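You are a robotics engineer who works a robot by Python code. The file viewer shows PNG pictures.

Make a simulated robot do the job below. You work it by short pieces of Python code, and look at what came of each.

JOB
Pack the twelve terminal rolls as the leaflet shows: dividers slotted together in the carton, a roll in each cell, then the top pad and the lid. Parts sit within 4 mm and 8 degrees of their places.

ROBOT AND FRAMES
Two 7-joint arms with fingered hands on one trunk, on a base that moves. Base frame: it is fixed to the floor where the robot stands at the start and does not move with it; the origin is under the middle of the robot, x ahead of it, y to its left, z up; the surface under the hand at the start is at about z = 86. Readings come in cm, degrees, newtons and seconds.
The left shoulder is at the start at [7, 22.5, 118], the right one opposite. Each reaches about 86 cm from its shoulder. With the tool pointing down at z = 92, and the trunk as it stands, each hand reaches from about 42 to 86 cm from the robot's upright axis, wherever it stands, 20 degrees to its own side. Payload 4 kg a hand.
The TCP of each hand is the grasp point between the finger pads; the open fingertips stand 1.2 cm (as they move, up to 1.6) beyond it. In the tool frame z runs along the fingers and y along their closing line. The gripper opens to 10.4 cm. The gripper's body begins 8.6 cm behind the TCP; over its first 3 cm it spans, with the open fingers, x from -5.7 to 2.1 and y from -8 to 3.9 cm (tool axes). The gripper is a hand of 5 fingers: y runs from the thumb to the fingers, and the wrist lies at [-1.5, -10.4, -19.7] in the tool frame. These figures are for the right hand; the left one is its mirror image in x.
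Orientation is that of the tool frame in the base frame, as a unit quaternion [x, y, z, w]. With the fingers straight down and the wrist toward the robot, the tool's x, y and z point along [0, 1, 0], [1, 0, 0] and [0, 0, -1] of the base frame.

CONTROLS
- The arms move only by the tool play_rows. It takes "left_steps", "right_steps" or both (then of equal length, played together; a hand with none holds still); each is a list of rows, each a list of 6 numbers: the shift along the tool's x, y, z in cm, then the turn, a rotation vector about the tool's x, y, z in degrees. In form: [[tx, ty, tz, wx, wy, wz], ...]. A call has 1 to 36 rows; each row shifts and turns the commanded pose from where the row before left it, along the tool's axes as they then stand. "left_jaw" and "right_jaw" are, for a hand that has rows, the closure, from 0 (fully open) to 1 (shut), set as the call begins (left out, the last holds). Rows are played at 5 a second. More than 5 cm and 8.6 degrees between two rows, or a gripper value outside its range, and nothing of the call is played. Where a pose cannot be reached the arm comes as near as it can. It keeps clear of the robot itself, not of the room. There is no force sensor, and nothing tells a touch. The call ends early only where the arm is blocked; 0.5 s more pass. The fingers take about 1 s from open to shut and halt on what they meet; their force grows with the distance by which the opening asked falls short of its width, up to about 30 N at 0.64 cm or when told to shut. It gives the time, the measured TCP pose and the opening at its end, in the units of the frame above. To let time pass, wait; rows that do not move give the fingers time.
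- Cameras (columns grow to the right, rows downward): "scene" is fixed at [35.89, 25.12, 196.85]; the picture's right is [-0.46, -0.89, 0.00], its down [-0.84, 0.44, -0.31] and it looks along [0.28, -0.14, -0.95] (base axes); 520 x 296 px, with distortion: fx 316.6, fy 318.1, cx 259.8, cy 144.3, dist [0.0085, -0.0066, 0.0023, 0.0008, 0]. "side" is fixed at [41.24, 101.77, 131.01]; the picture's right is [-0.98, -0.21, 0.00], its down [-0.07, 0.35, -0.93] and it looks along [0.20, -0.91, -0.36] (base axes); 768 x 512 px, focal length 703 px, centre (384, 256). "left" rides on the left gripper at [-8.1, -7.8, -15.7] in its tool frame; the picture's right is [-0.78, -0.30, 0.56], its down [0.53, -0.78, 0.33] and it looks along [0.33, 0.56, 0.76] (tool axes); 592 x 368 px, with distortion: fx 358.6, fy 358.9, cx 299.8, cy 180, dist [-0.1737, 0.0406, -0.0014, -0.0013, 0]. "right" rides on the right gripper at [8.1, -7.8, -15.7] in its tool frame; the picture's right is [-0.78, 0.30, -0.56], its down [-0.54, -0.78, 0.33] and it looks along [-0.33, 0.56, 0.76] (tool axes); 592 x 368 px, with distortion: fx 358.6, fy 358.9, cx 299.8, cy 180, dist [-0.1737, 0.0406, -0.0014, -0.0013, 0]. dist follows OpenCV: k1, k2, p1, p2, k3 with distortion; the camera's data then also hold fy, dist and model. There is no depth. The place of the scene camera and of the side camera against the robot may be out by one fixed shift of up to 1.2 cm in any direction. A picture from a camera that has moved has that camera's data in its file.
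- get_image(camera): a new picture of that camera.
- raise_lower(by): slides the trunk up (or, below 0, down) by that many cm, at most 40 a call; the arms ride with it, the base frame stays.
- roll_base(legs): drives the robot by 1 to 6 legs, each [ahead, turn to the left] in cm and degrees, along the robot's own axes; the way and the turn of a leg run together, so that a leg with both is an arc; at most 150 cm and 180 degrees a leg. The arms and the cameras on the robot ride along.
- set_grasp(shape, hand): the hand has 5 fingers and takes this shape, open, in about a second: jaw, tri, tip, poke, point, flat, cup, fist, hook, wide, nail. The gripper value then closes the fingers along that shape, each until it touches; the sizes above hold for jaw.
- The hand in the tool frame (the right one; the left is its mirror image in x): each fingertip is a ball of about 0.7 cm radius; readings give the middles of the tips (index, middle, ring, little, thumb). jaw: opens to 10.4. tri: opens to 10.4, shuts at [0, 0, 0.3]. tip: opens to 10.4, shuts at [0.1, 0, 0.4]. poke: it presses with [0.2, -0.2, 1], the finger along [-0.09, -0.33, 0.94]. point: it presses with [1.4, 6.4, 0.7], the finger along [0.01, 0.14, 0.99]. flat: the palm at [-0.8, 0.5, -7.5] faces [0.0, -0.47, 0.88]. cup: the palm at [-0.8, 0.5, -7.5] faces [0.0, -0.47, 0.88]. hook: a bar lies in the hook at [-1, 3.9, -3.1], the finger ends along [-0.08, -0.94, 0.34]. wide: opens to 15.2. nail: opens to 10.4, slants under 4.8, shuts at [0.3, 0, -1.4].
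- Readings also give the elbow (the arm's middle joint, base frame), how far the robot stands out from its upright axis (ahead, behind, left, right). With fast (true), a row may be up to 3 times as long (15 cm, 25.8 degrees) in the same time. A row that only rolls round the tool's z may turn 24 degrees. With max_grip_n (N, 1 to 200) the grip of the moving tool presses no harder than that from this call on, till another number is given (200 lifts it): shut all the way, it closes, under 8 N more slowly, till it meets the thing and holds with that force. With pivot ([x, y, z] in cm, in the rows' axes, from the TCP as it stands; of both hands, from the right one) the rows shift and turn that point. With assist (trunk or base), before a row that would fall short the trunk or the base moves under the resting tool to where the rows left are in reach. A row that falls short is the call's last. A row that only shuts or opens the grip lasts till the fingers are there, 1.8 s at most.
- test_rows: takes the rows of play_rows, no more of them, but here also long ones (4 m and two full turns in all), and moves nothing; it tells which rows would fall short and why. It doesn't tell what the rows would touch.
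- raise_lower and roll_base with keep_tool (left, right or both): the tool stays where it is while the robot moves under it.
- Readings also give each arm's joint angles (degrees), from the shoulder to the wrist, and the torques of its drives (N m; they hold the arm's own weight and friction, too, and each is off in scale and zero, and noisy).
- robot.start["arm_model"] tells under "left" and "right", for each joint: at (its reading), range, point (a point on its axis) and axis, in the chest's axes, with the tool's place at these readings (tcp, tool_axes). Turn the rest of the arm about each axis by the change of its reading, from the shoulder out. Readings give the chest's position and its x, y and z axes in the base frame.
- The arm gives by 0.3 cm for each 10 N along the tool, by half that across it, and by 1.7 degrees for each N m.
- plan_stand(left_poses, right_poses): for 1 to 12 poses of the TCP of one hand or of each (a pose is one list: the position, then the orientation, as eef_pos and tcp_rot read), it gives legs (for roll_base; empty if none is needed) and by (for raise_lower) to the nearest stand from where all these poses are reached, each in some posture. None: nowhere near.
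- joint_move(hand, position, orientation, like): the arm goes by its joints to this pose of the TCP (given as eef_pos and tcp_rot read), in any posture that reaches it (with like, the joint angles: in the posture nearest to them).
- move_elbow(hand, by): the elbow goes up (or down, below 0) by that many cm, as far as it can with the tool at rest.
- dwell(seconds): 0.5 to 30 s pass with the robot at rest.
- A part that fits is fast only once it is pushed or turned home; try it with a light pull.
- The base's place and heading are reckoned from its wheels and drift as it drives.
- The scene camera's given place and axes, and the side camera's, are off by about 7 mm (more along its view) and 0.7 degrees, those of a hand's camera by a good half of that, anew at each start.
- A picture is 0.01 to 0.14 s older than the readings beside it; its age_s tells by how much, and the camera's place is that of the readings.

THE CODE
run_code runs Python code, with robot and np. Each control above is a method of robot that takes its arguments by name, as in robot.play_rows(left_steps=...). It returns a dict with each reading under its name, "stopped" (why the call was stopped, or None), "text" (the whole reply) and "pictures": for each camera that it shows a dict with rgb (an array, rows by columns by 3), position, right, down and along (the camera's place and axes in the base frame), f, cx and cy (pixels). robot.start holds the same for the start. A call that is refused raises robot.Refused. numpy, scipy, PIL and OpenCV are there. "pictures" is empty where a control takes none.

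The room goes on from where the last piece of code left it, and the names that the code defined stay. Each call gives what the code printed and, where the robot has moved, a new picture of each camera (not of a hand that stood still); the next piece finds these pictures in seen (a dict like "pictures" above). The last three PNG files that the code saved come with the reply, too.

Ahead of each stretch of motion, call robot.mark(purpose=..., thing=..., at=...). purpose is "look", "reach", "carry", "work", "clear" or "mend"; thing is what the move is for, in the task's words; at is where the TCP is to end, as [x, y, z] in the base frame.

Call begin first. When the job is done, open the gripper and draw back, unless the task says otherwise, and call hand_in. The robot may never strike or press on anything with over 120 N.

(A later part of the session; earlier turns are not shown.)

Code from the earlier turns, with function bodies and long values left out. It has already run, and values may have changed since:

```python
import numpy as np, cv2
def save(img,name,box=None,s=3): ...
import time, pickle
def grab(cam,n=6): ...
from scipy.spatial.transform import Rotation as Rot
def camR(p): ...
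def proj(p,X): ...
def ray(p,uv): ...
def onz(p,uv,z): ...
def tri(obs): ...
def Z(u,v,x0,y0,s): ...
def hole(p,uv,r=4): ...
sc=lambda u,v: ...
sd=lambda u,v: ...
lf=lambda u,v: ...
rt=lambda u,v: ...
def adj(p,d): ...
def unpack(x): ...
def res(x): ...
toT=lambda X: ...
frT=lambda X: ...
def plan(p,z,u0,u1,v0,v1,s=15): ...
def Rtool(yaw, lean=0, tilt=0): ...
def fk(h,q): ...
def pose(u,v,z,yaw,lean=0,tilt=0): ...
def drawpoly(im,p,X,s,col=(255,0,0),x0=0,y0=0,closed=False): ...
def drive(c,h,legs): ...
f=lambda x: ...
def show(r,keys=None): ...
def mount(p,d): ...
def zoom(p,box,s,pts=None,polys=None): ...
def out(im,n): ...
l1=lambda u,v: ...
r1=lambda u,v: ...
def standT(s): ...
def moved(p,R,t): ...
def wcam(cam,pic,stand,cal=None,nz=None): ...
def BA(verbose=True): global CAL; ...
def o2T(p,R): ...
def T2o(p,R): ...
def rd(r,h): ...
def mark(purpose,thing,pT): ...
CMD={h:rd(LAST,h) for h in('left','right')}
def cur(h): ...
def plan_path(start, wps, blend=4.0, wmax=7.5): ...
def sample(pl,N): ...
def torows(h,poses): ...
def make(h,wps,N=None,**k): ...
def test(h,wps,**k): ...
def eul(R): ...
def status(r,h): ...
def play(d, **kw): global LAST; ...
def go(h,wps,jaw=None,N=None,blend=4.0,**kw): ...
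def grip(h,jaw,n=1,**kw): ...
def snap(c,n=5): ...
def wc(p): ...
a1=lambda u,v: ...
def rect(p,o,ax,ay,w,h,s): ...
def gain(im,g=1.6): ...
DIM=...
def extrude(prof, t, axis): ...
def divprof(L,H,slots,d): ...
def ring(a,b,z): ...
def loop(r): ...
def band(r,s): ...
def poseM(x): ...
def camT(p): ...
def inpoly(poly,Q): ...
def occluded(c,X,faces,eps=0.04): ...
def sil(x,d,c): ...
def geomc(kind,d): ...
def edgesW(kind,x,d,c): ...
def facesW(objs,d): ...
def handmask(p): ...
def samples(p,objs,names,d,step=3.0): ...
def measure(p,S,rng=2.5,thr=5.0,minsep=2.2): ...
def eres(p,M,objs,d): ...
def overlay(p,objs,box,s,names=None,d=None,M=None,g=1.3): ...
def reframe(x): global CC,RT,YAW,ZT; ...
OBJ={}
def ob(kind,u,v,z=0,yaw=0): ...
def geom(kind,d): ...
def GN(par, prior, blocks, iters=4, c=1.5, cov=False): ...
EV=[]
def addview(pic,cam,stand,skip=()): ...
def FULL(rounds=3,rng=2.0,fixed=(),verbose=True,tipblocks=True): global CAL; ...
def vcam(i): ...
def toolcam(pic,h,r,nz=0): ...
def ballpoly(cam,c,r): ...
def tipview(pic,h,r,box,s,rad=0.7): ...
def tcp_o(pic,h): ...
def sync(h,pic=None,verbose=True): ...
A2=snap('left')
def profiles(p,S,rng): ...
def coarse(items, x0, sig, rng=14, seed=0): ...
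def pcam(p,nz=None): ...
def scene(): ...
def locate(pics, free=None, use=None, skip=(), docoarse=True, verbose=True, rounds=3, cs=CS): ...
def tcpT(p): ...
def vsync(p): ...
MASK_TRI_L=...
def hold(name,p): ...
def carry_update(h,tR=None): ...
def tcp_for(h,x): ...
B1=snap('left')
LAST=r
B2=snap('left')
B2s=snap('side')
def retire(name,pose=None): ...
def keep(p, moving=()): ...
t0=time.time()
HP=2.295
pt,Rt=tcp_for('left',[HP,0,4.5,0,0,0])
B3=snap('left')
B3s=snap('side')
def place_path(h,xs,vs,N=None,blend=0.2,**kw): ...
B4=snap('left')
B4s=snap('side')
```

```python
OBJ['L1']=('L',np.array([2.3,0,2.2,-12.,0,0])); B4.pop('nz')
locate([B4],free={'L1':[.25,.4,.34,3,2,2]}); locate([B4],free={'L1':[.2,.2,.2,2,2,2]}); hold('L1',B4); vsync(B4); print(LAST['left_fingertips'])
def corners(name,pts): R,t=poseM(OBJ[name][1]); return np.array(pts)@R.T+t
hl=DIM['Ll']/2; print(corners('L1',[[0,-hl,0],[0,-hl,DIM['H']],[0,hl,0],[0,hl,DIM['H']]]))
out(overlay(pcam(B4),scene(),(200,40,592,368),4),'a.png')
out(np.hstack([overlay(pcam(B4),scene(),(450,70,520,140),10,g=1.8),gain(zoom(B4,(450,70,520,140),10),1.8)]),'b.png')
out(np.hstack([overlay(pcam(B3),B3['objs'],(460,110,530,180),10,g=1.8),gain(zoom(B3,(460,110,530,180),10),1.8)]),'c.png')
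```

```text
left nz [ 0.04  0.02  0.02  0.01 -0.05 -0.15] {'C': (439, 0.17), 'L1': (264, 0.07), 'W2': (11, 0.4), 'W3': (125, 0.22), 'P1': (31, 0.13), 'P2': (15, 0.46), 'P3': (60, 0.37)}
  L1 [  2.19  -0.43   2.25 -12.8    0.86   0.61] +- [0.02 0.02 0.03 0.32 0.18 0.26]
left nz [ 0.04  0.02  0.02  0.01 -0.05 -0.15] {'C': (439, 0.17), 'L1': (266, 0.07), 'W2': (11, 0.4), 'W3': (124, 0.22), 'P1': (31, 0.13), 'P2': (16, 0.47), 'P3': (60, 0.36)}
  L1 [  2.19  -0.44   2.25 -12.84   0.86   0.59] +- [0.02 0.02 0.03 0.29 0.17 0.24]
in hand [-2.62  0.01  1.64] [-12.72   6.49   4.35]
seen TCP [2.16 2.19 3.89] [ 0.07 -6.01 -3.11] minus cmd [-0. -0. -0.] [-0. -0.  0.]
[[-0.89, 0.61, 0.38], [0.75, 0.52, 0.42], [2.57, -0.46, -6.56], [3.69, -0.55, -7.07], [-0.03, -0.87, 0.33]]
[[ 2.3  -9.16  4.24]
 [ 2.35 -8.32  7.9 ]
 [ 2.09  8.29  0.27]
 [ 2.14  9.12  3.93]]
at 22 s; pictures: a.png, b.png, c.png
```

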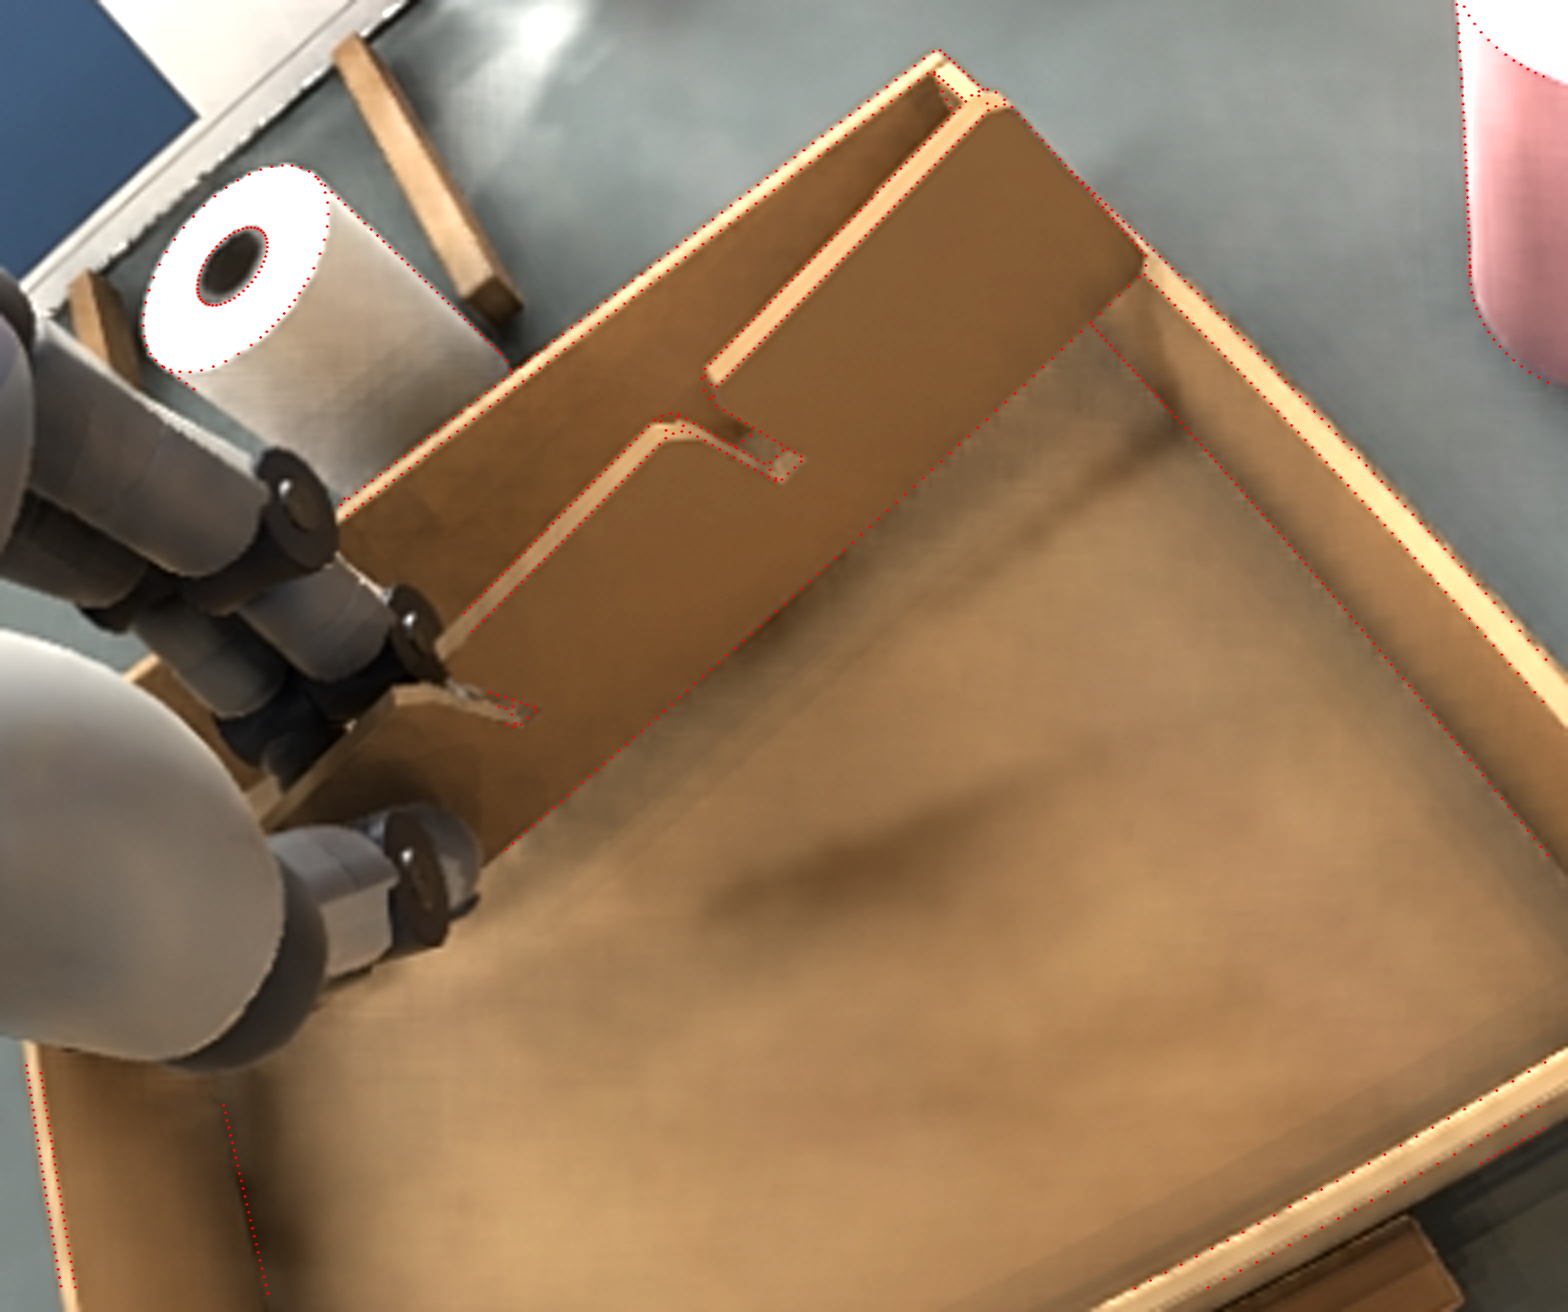

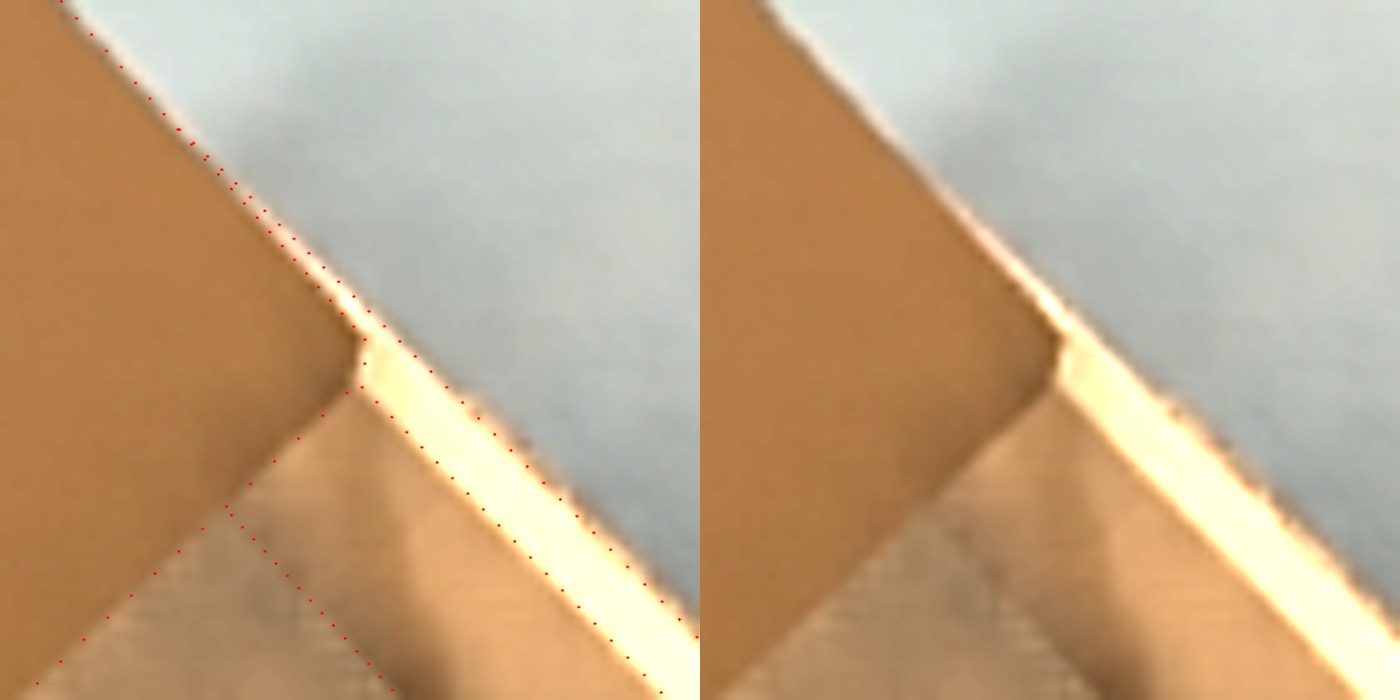

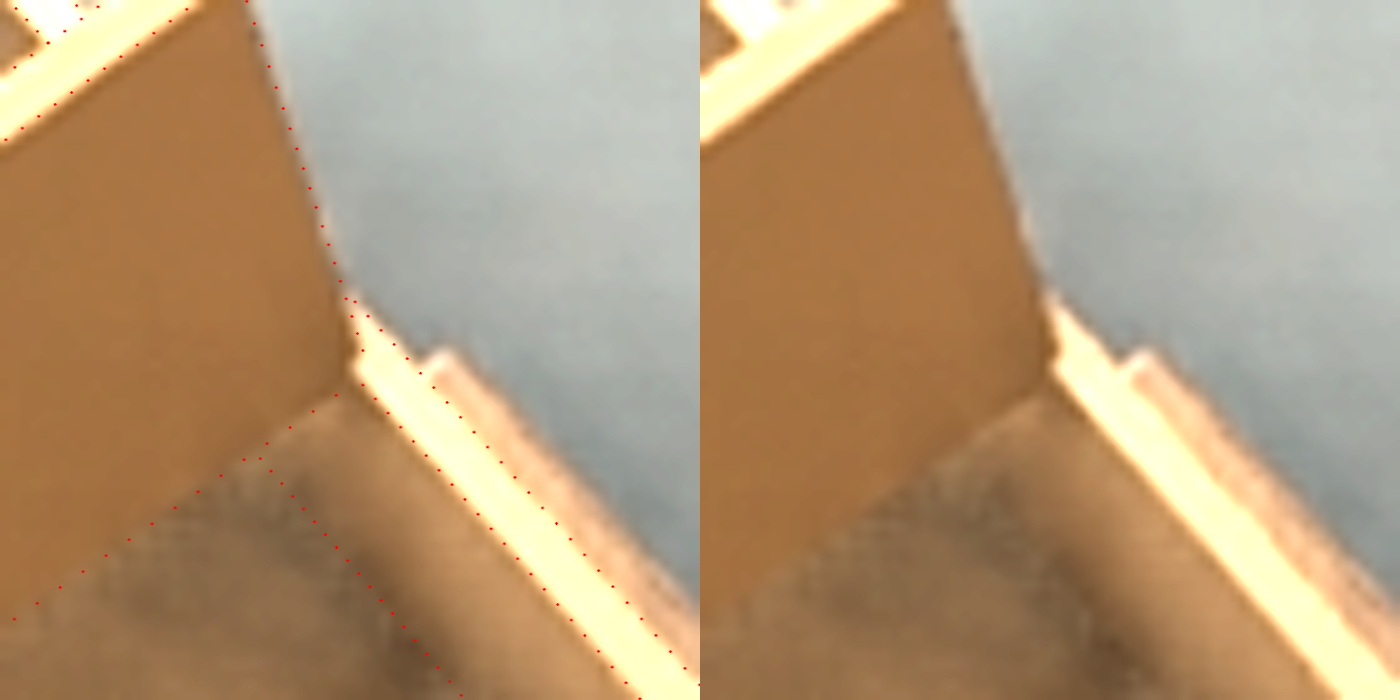

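```python
t,R=cur('left'); CMD['left']=T2o(t-[-0.05,0.01,0.22],Rot.from_rotvec(-np.radians([0.06,-0.44,0.11])).as_matrix()@R)
def aboutc(name,R,c):
    # pose vector of a divider whose middle (half height) is at c
    return np.r_[np.array(c)-R@[0,0,DIM['H']/2],np.degrees(Rot.from_matrix(R).as_rotvec())]
Ro,to=poseM(OBJ['L1'][1]); c=to+Ro@[0,0,DIM['H']/2]; print(c)
Rz=lambda a:Rot.from_euler('z',a,degrees=True).as_matrix()
mark('mend','long divider',[2.0,2.2,4.6])
place_path('left',[aboutc('L1',Ro,c+[0,0,0.6]),aboutc('L1',Rz(16)@Ro,[2.3,0,c[2]+0.7])],[0.4,1],blend=0.1,max_grip_n=15)
B5=snap('left'); B5['mask']=MASK_TRI_L; print(LAST['left_fingertips'])
locate([B5],free={'L1':[.2,.2,.2,2,2,2]}); hold('L1',B5); vsync(B5); print(corners('L1',[[0,-hl,0],[0,-hl,DIM['H']],[0,hl,0],[0,hl,DIM['H']]]))
out(overlay(pcam(B5),scene(),(200,40,592,368),4),'a.png')
```

```text
[ 2.22 -0.02  4.09]
left t 23.8 at [1.42 2.28 4.68] rot [ 0.58 -6.15 12.71] err [-0.21  0.17  0.09] [ 0.53 -0.03 -0.13] w 0.0 elbow [-9. 31. 26.] q [76.1, 43.3, -97.4, 134.7, 29.9, -98.8, 106.2]  
[[-0.88, 0.51, 0.36], [0.84, 0.36, 0.41], [2.51, -0.41, -6.45], [3.68, -0.62, -6.91], [0.06, -0.87, 0.25]]
left nz [ 0.07 -0.06  0.03  0.09  0.07 -0.14] {'C': (440, 0.18), 'L1': (281, 0.13), 'W3': (147, 0.27), 'P1': (9, 0.44), 'P2': (16, 0.74)}
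  L1 [  2.39  -0.43   2.94 -13.35  -1.28  15.78] +- [0.02 0.01 0.03 0.24 0.17 0.2 ]
in hand [-2.7   0.05  1.68] [-13.37   6.23   3.74]
seen TCP [1.57 2.15 4.61] [ 0.18 -6.04 12.79] minus cmd [-0.06  0.04  0.02] [ 0.12 -0.01 -0.09]
[[ 4.77 -8.8   5.  ]
 [ 4.57 -7.96  8.66]
 [-0.    7.94  0.87]
 [-0.2   8.78  4.52]]
at 24 s; pictures: scene, left, side, a.png
```

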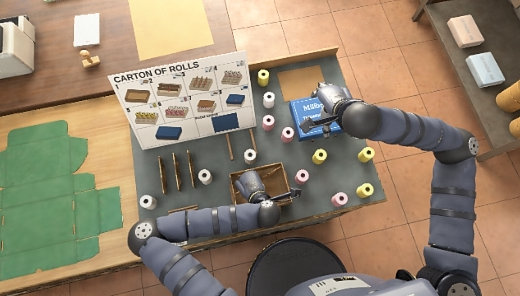

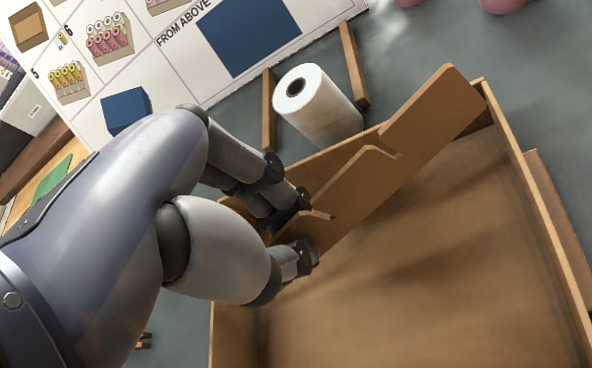

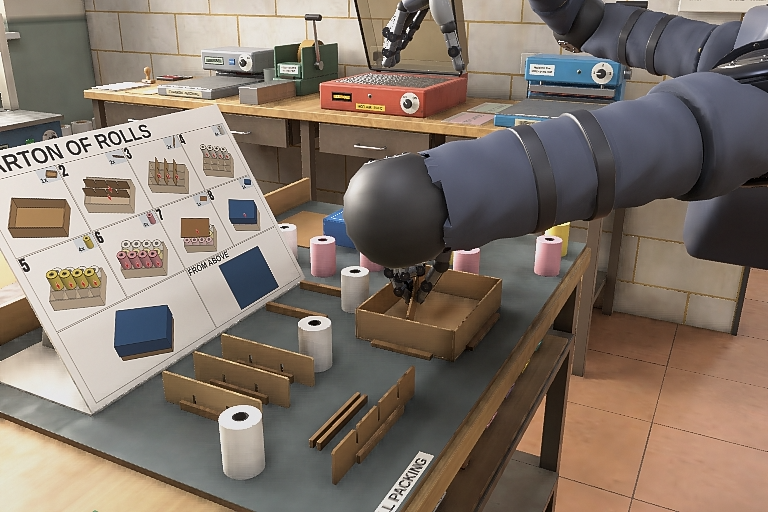

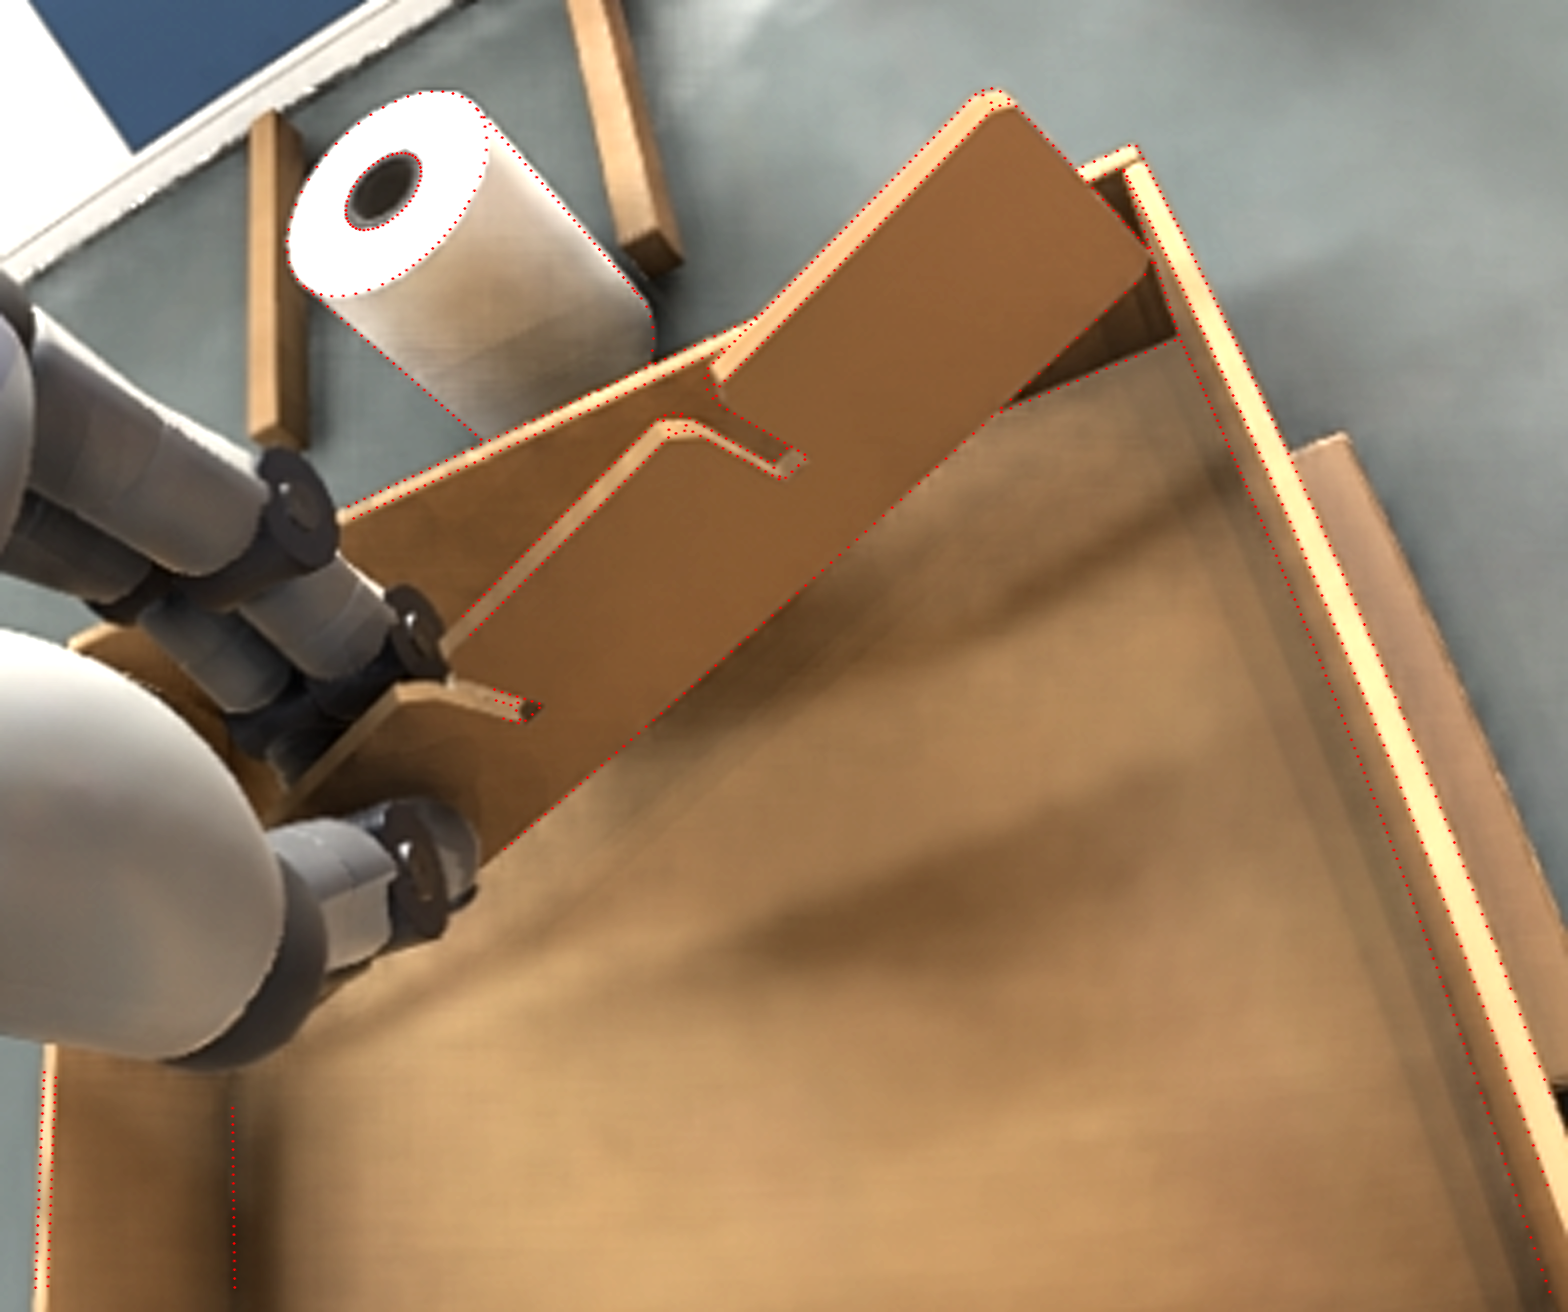

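```python
mark('carry','long divider',[2.2,2.2,2.6])
place_path('left',[aboutc('L1',Rz(16),[2.3,0,3.4]),aboutc('L1',Rz(9),[2.3,0,0.7+DIM['H']/2])],[1,0.6],blend=0.3)
B6=snap('left'); B6['mask']=MASK_TRI_L; print(LAST['left_fingertips'])
CF=[.05,.05,0,0,0,.15]
locate([B6],free={'L1':[.15,.15,.15,1,1,1],'C':CF}); hold('L1',B6); vsync(B6); print(corners('L1',[[0,-hl,0],[0,-hl,DIM['H']],[0,hl,0],[0,hl,DIM['H']]]))
out(overlay(pcam(B6),scene(),(200,0,592,368),4),'a.png')
```

```text
left t 25.4 at [1.71 2.3  2.88] rot [13.78 -5.63  4.85] err [-0.14  0.1  -0.07] [0.15 0.12 0.31] w 0.0 elbow [-8. 28. 26.] q [79.2, 36.6, -102.7, 130.2, 31.6, -103.0, 97.4]  
[[-0.9, 0.62, 0.39], [0.65, 0.41, 0.41], [2.51, -0.41, -6.45], [3.68, -0.62, -6.91], [0.0, -0.63, 0.22]]
left nz [ 0.08 -0.14 -0.06 -0.01  0.08  0.02] {'C': (435, 0.12), 'L1': (248, 0.1), 'S2': (5, 0.59), 'S3': (3, 0.6), 'W1': (9, 0.74), 'W3': (148, 0.19), 'P3': (10, 0.82)}
  L1 [ 2.39 -0.    0.59  0.35 -0.09 10.67] +- [0.03 0.03 0.03 0.32 0.22 0.28]
  C [-0.02  0.04  0.    0.    0.    0.11] +- [0.02 0.01 0.   0.   0.   0.07]
in hand [-2.74  0.15  1.72] [-13.     6.14   5.14]
seen TCP [1.83 2.22 2.88] [13.66 -5.59  4.83] minus cmd [-0.02  0.02 -0.08] [0.03 0.15 0.28]
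[[ 4.05 -8.8   0.53]
 [ 4.04 -8.82  4.29]
 [ 0.73  8.79  0.64]
 [ 0.73  8.76  4.39]]
at 25 s; pictures: scene, left, side, a.png
```

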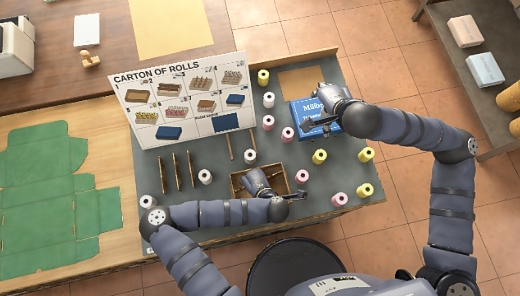

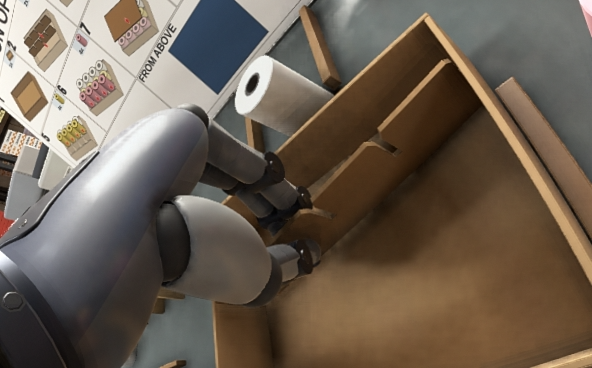

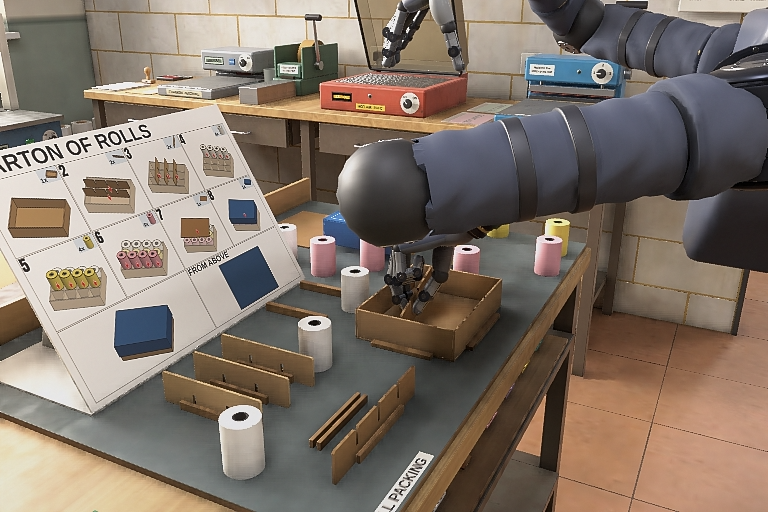

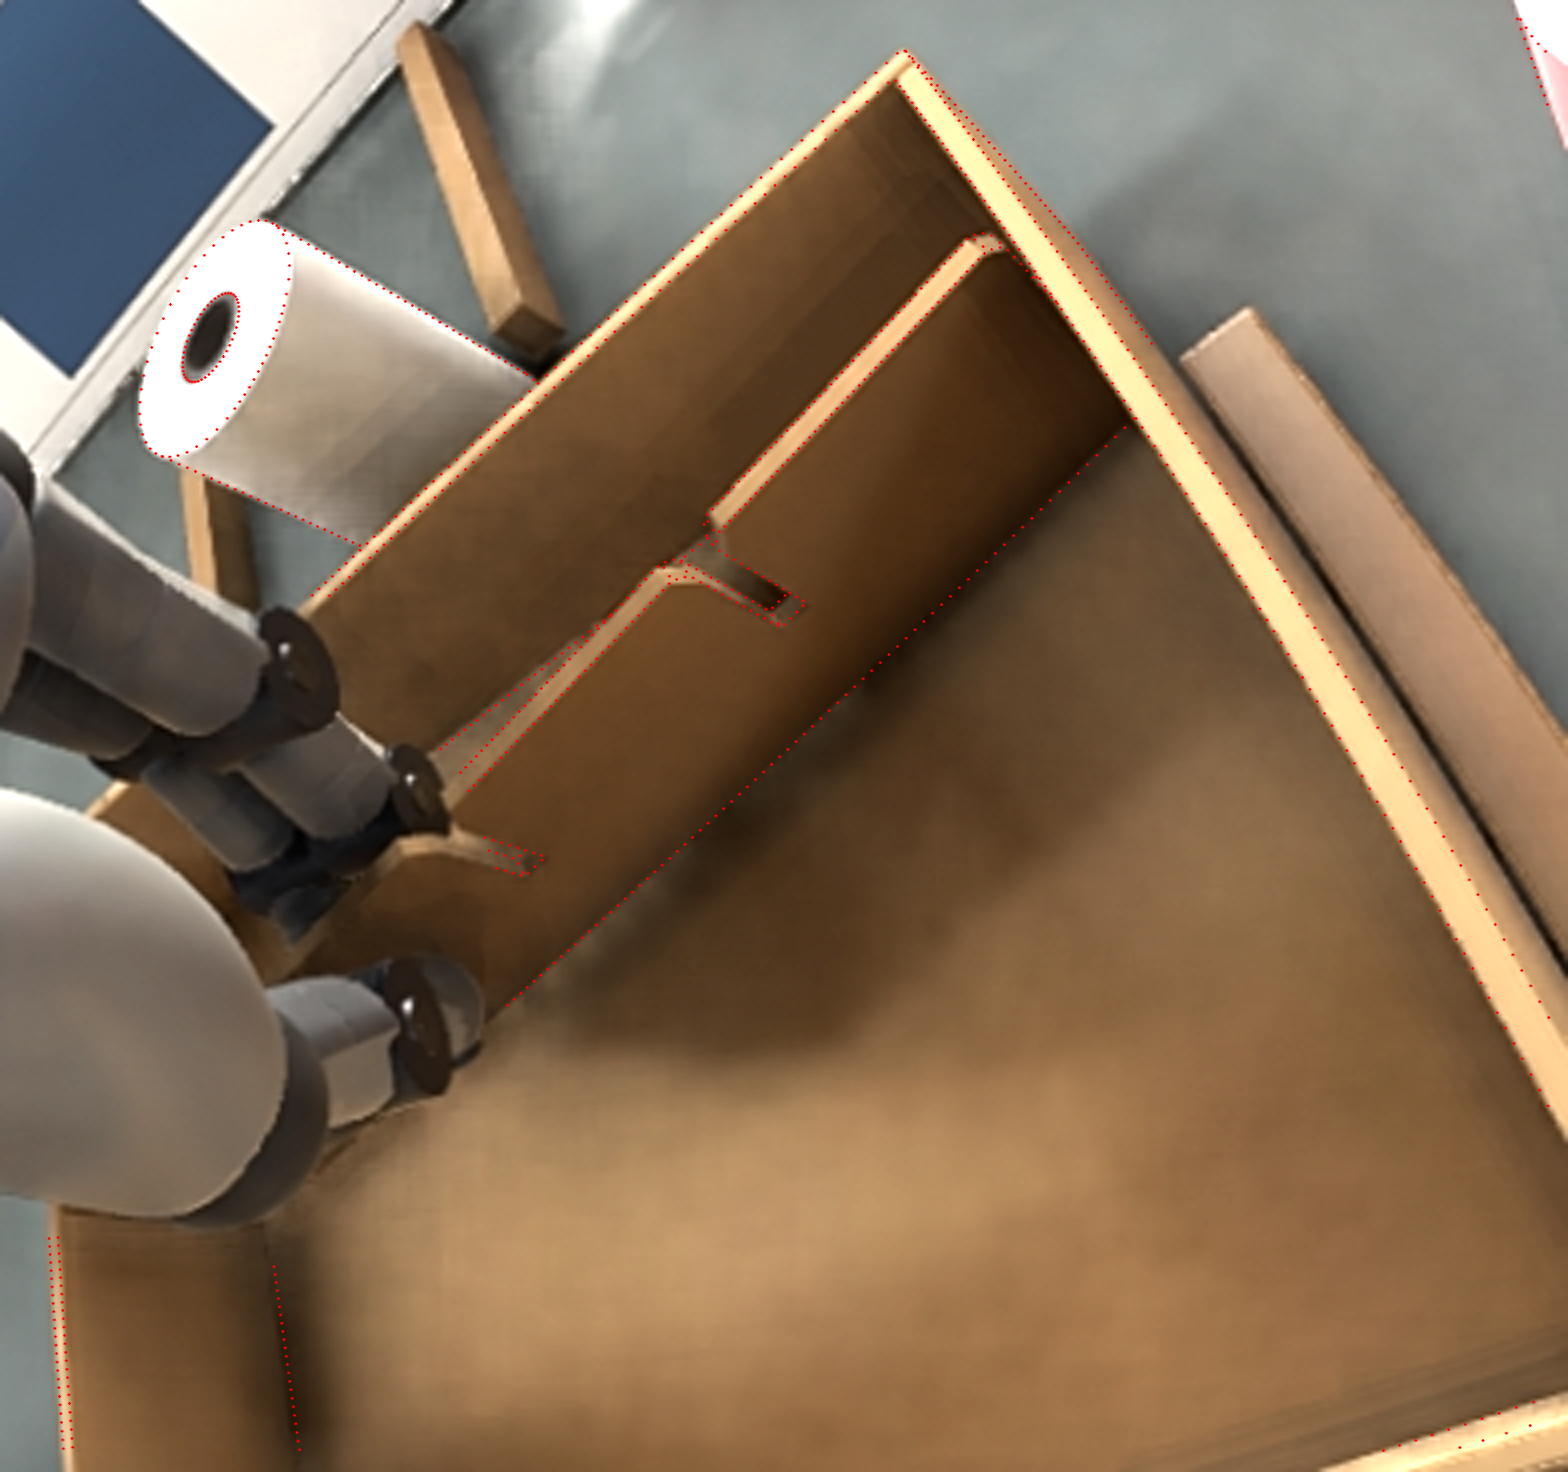

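```python
def inC(x):
    # pose given in the carton's frame -> table frame
    Rc,tc=poseM(OBJ['C'][1]); R,t=poseM(np.array(x,float)); return np.r_[tc+Rc@t,np.degrees(Rot.from_matrix(Rc@R).as_rotvec())]
def relC(name):
    Rc,tc=poseM(OBJ['C'][1]); R,t=poseM(OBJ[name][1]); return np.r_[Rc.T@(t-tc),np.degrees(Rot.from_matrix(Rc.T@R).as_rotvec())]
place_path('left',[inC([HP,0,0.48,0,0,0])],[0.5],N=6,max_grip_n=4)
B7=snap('left'); B7s=snap('side'); B7['mask']=MASK_TRI_L; print(LAST['left_fingertips'])
locate([B7],free={'L1':[.15,.15,.15,1,1,1],'C':CF}); hold('L1',B7); vsync(B7); print(relC('L1'))
out(overlay(pcam(B7),scene(),(200,0,592,368),4),'a.png')
out(overlay(pcam(B7s),scene(),(330,210,520,380),7,names=['L1','C']),'b.png')
```

```text
left t 26.9 at [2.01 2.32 2.76] rot [13.39 -5.55 -5.83] err [-0.12 -0.03  0.  ] [ 0.08 -0.06 -0.12] w 0.0 elbow [-9. 30. 27.] q [80.4, 41.5, -104.6, 132.5, 27.9, -93.2, 88.9]  
[[-0.9, 0.62, 0.39], [0.85, 0.51, 0.33], [2.4, -0.46, -6.28], [3.68, -0.59, -6.8], [-0.05, -0.85, 0.3]]
left nz [ 0.05 -0.01  0.    0.1   0.11  0.06] {'C': (556, 0.15), 'L1': (246, 0.09), 'S1': (1, 0.43), 'S2': (7, 0.53), 'S3': (9, 0.56), 'W2': (25, 0.16), 'W3': (114, 0.17), 'P3': (31, 0.11)}
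  L1 [2.24 0.12 0.44 0.66 0.04 0.85] +- [0.02 0.02 0.03 0.27 0.18 0.24]
  C [-0.02  0.07  0.    0.    0.    0.03] +- [0.01 0.01 0.   0.   0.   0.06]
in hand [-2.65  0.13  1.81] [-12.26   6.19   6.1 ]
seen TCP [2.12 2.31 2.79] [13.26 -5.36 -5.94] minus cmd [-0.02 -0.03  0.03] [-0.03  0.14 -0.24]
[2.25 0.05 0.44 0.66 0.04 0.82]
at 27 s; pictures: scene, left, side, a.png, b.png
```

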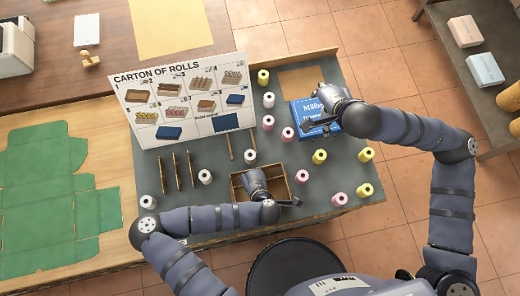

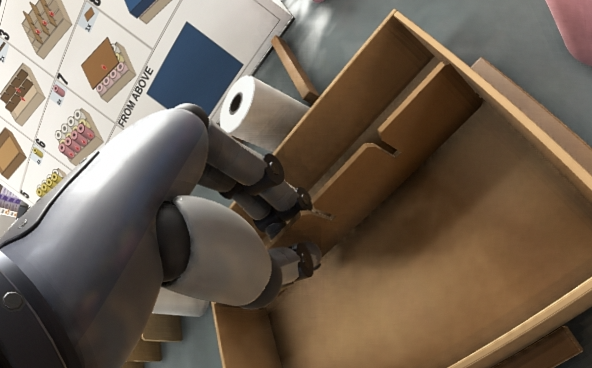

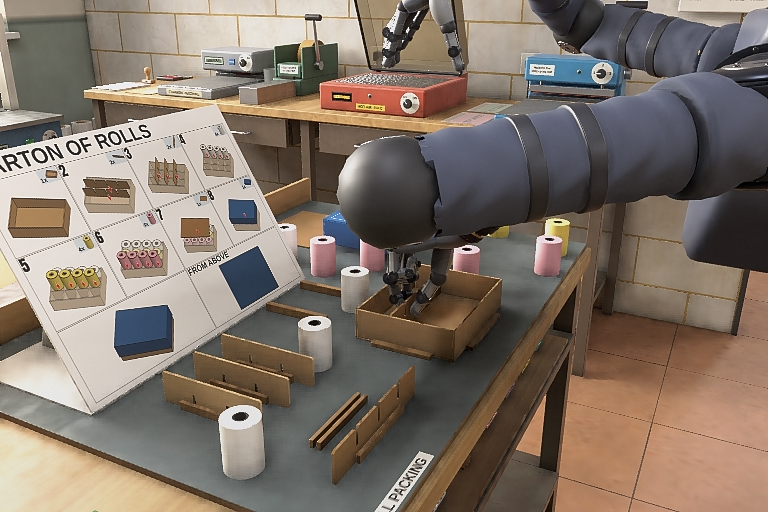

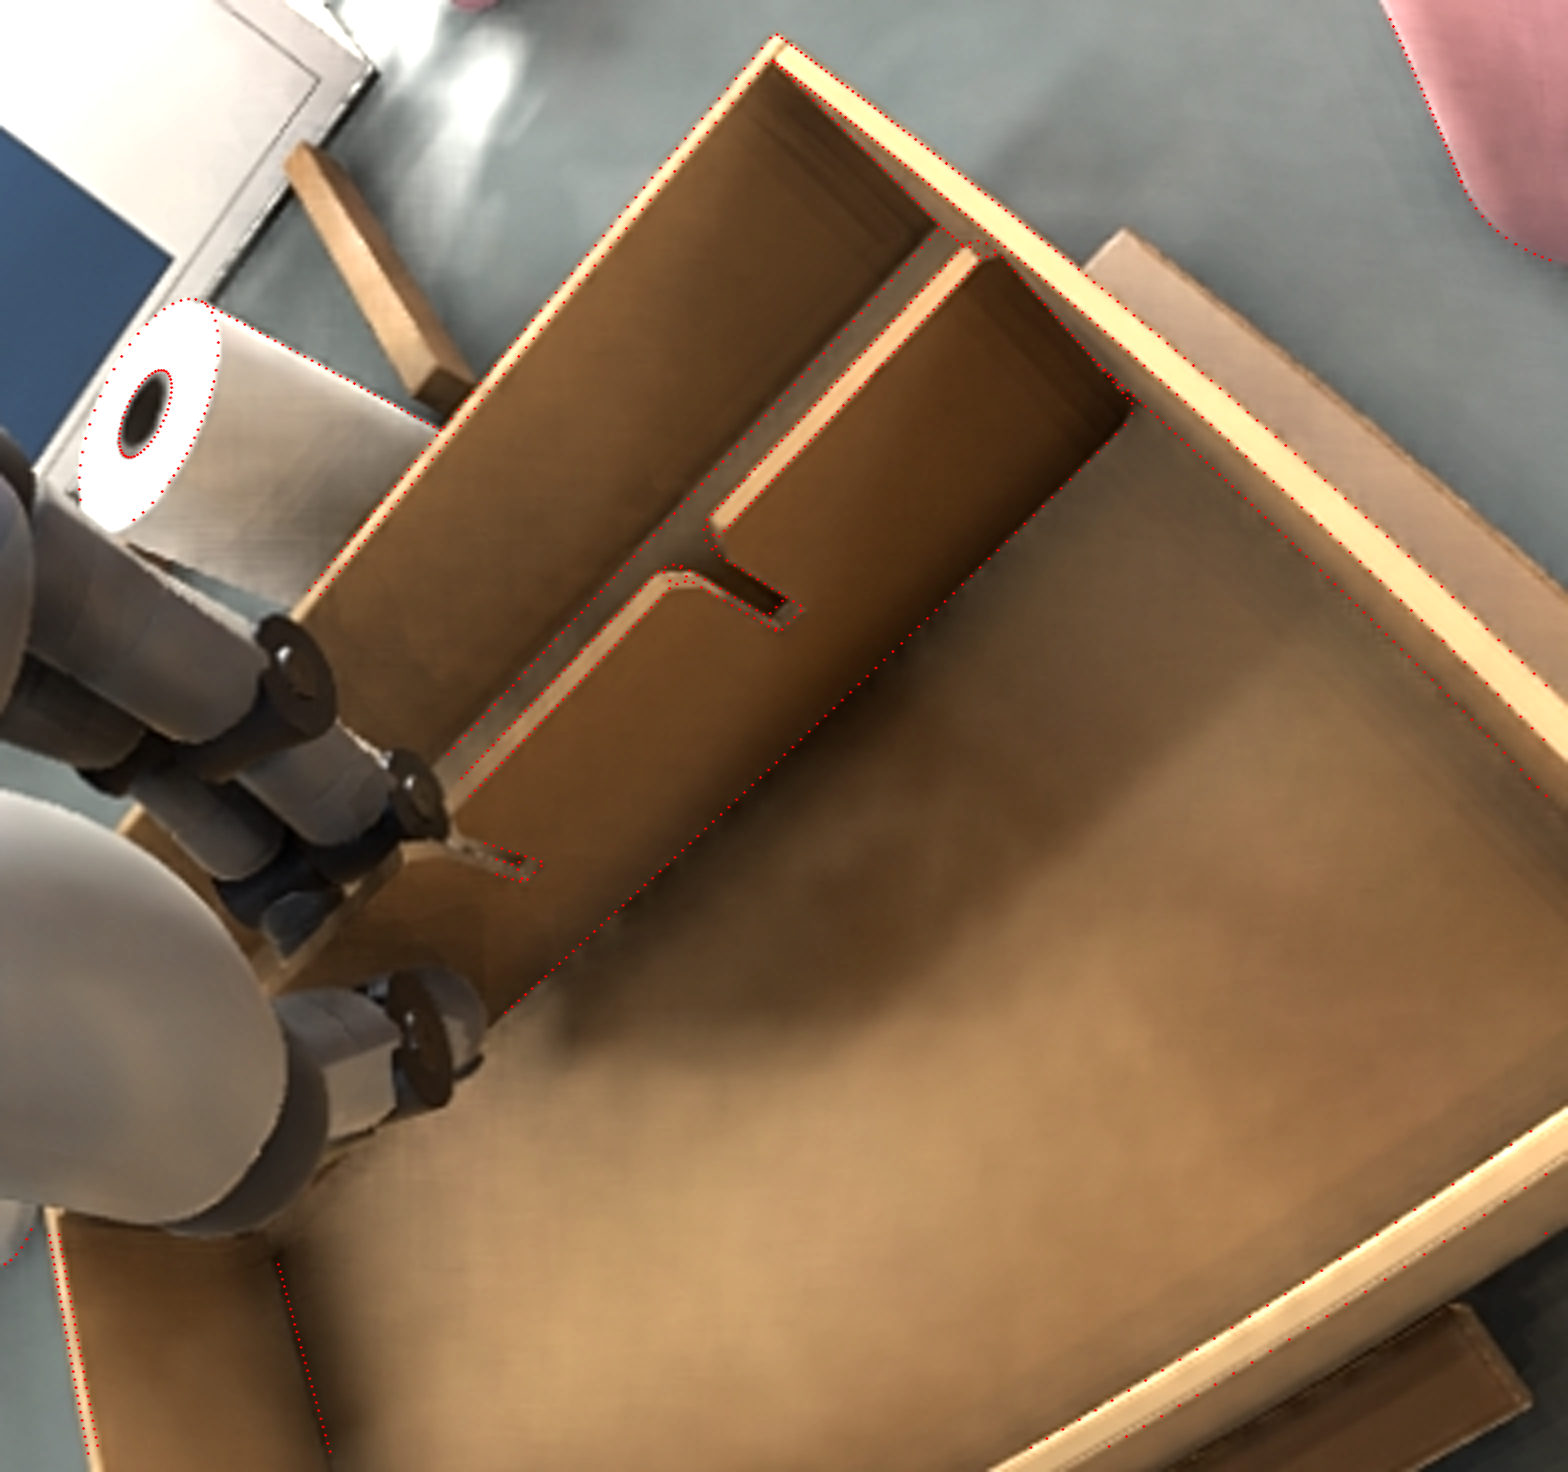

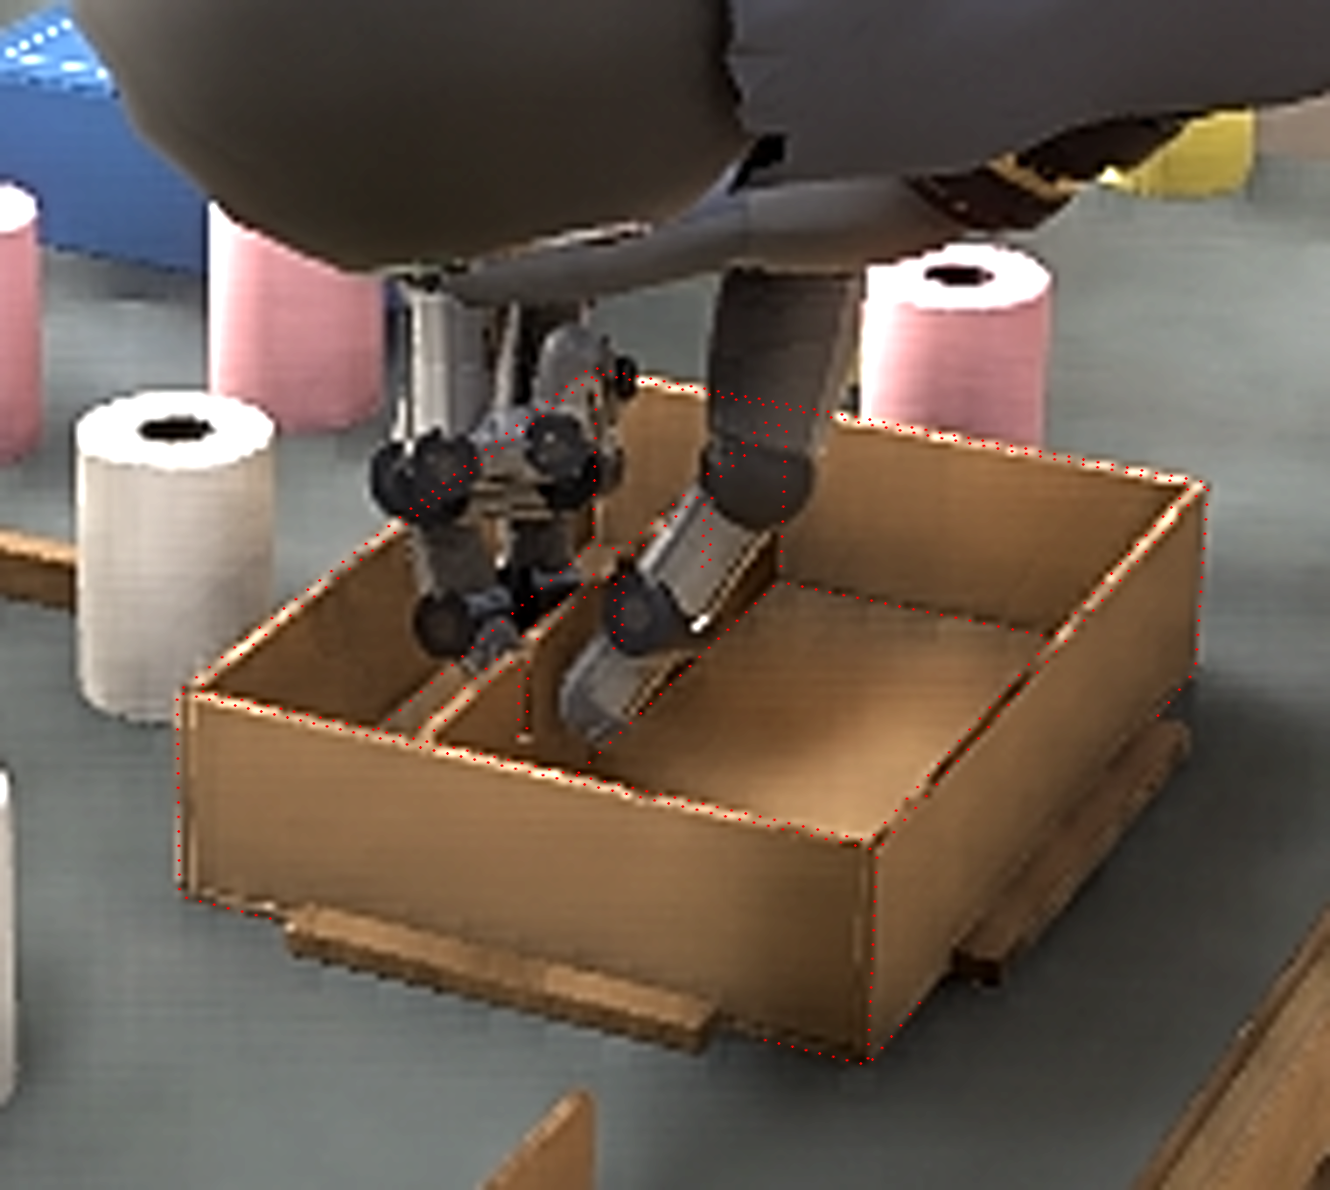

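```python
place_path('left',[inC([HP,0.0,0.18,0.15,0,0])],[0.2],N=3)
B8=snap('left'); B8['mask']=MASK_TRI_L
locate([B8],free={'L1':[.1,.1,.1,1,1,1],'C':CF}); hold('L1',B8); vsync(B8); print(relC('L1'))
out(overlay(pcam(B8),scene(),(200,0,592,368),4),'a.png')
```

```text
left t 27.7 at [2.15 2.36 2.62] rot [12.94 -5.53 -6.71] err [-0.04  0.08  0.11] [ 0.18 -0.1   0.02] w 0.0 elbow [-9. 31. 27.] q [80.2, 42.2, -104.8, 132.5, 27.2, -91.6, 88.2]  
left nz [-0.11  0.03 -0.01  0.06  0.1   0.04] {'C': (535, 0.14), 'L1': (243, 0.09), 'S2': (7, 0.51), 'S3': (8, 0.76), 'W2': (25, 0.16), 'W3': (110, 0.18), 'P1': (2, 0.18), 'P3': (31, 0.04)}
  L1 [ 2.29  0.06  0.28 -0.32  0.06  0.42] +- [0.02 0.01 0.03 0.23 0.18 0.21]
  C [-0.02  0.07  0.    0.    0.    0.01] +- [0.01 0.01 0.   0.   0.   0.05]
in hand [-2.67  0.16  1.74] [-12.79   6.24   6.68]
seen TCP [2.19 2.3  2.55] [12.84 -5.4  -6.89] minus cmd [0.   0.01 0.04] [ 0.09  0.04 -0.17]
[ 2.32 -0.02  0.28 -0.32  0.06  0.41]
at 28 s; pictures: scene, side, a.png
```

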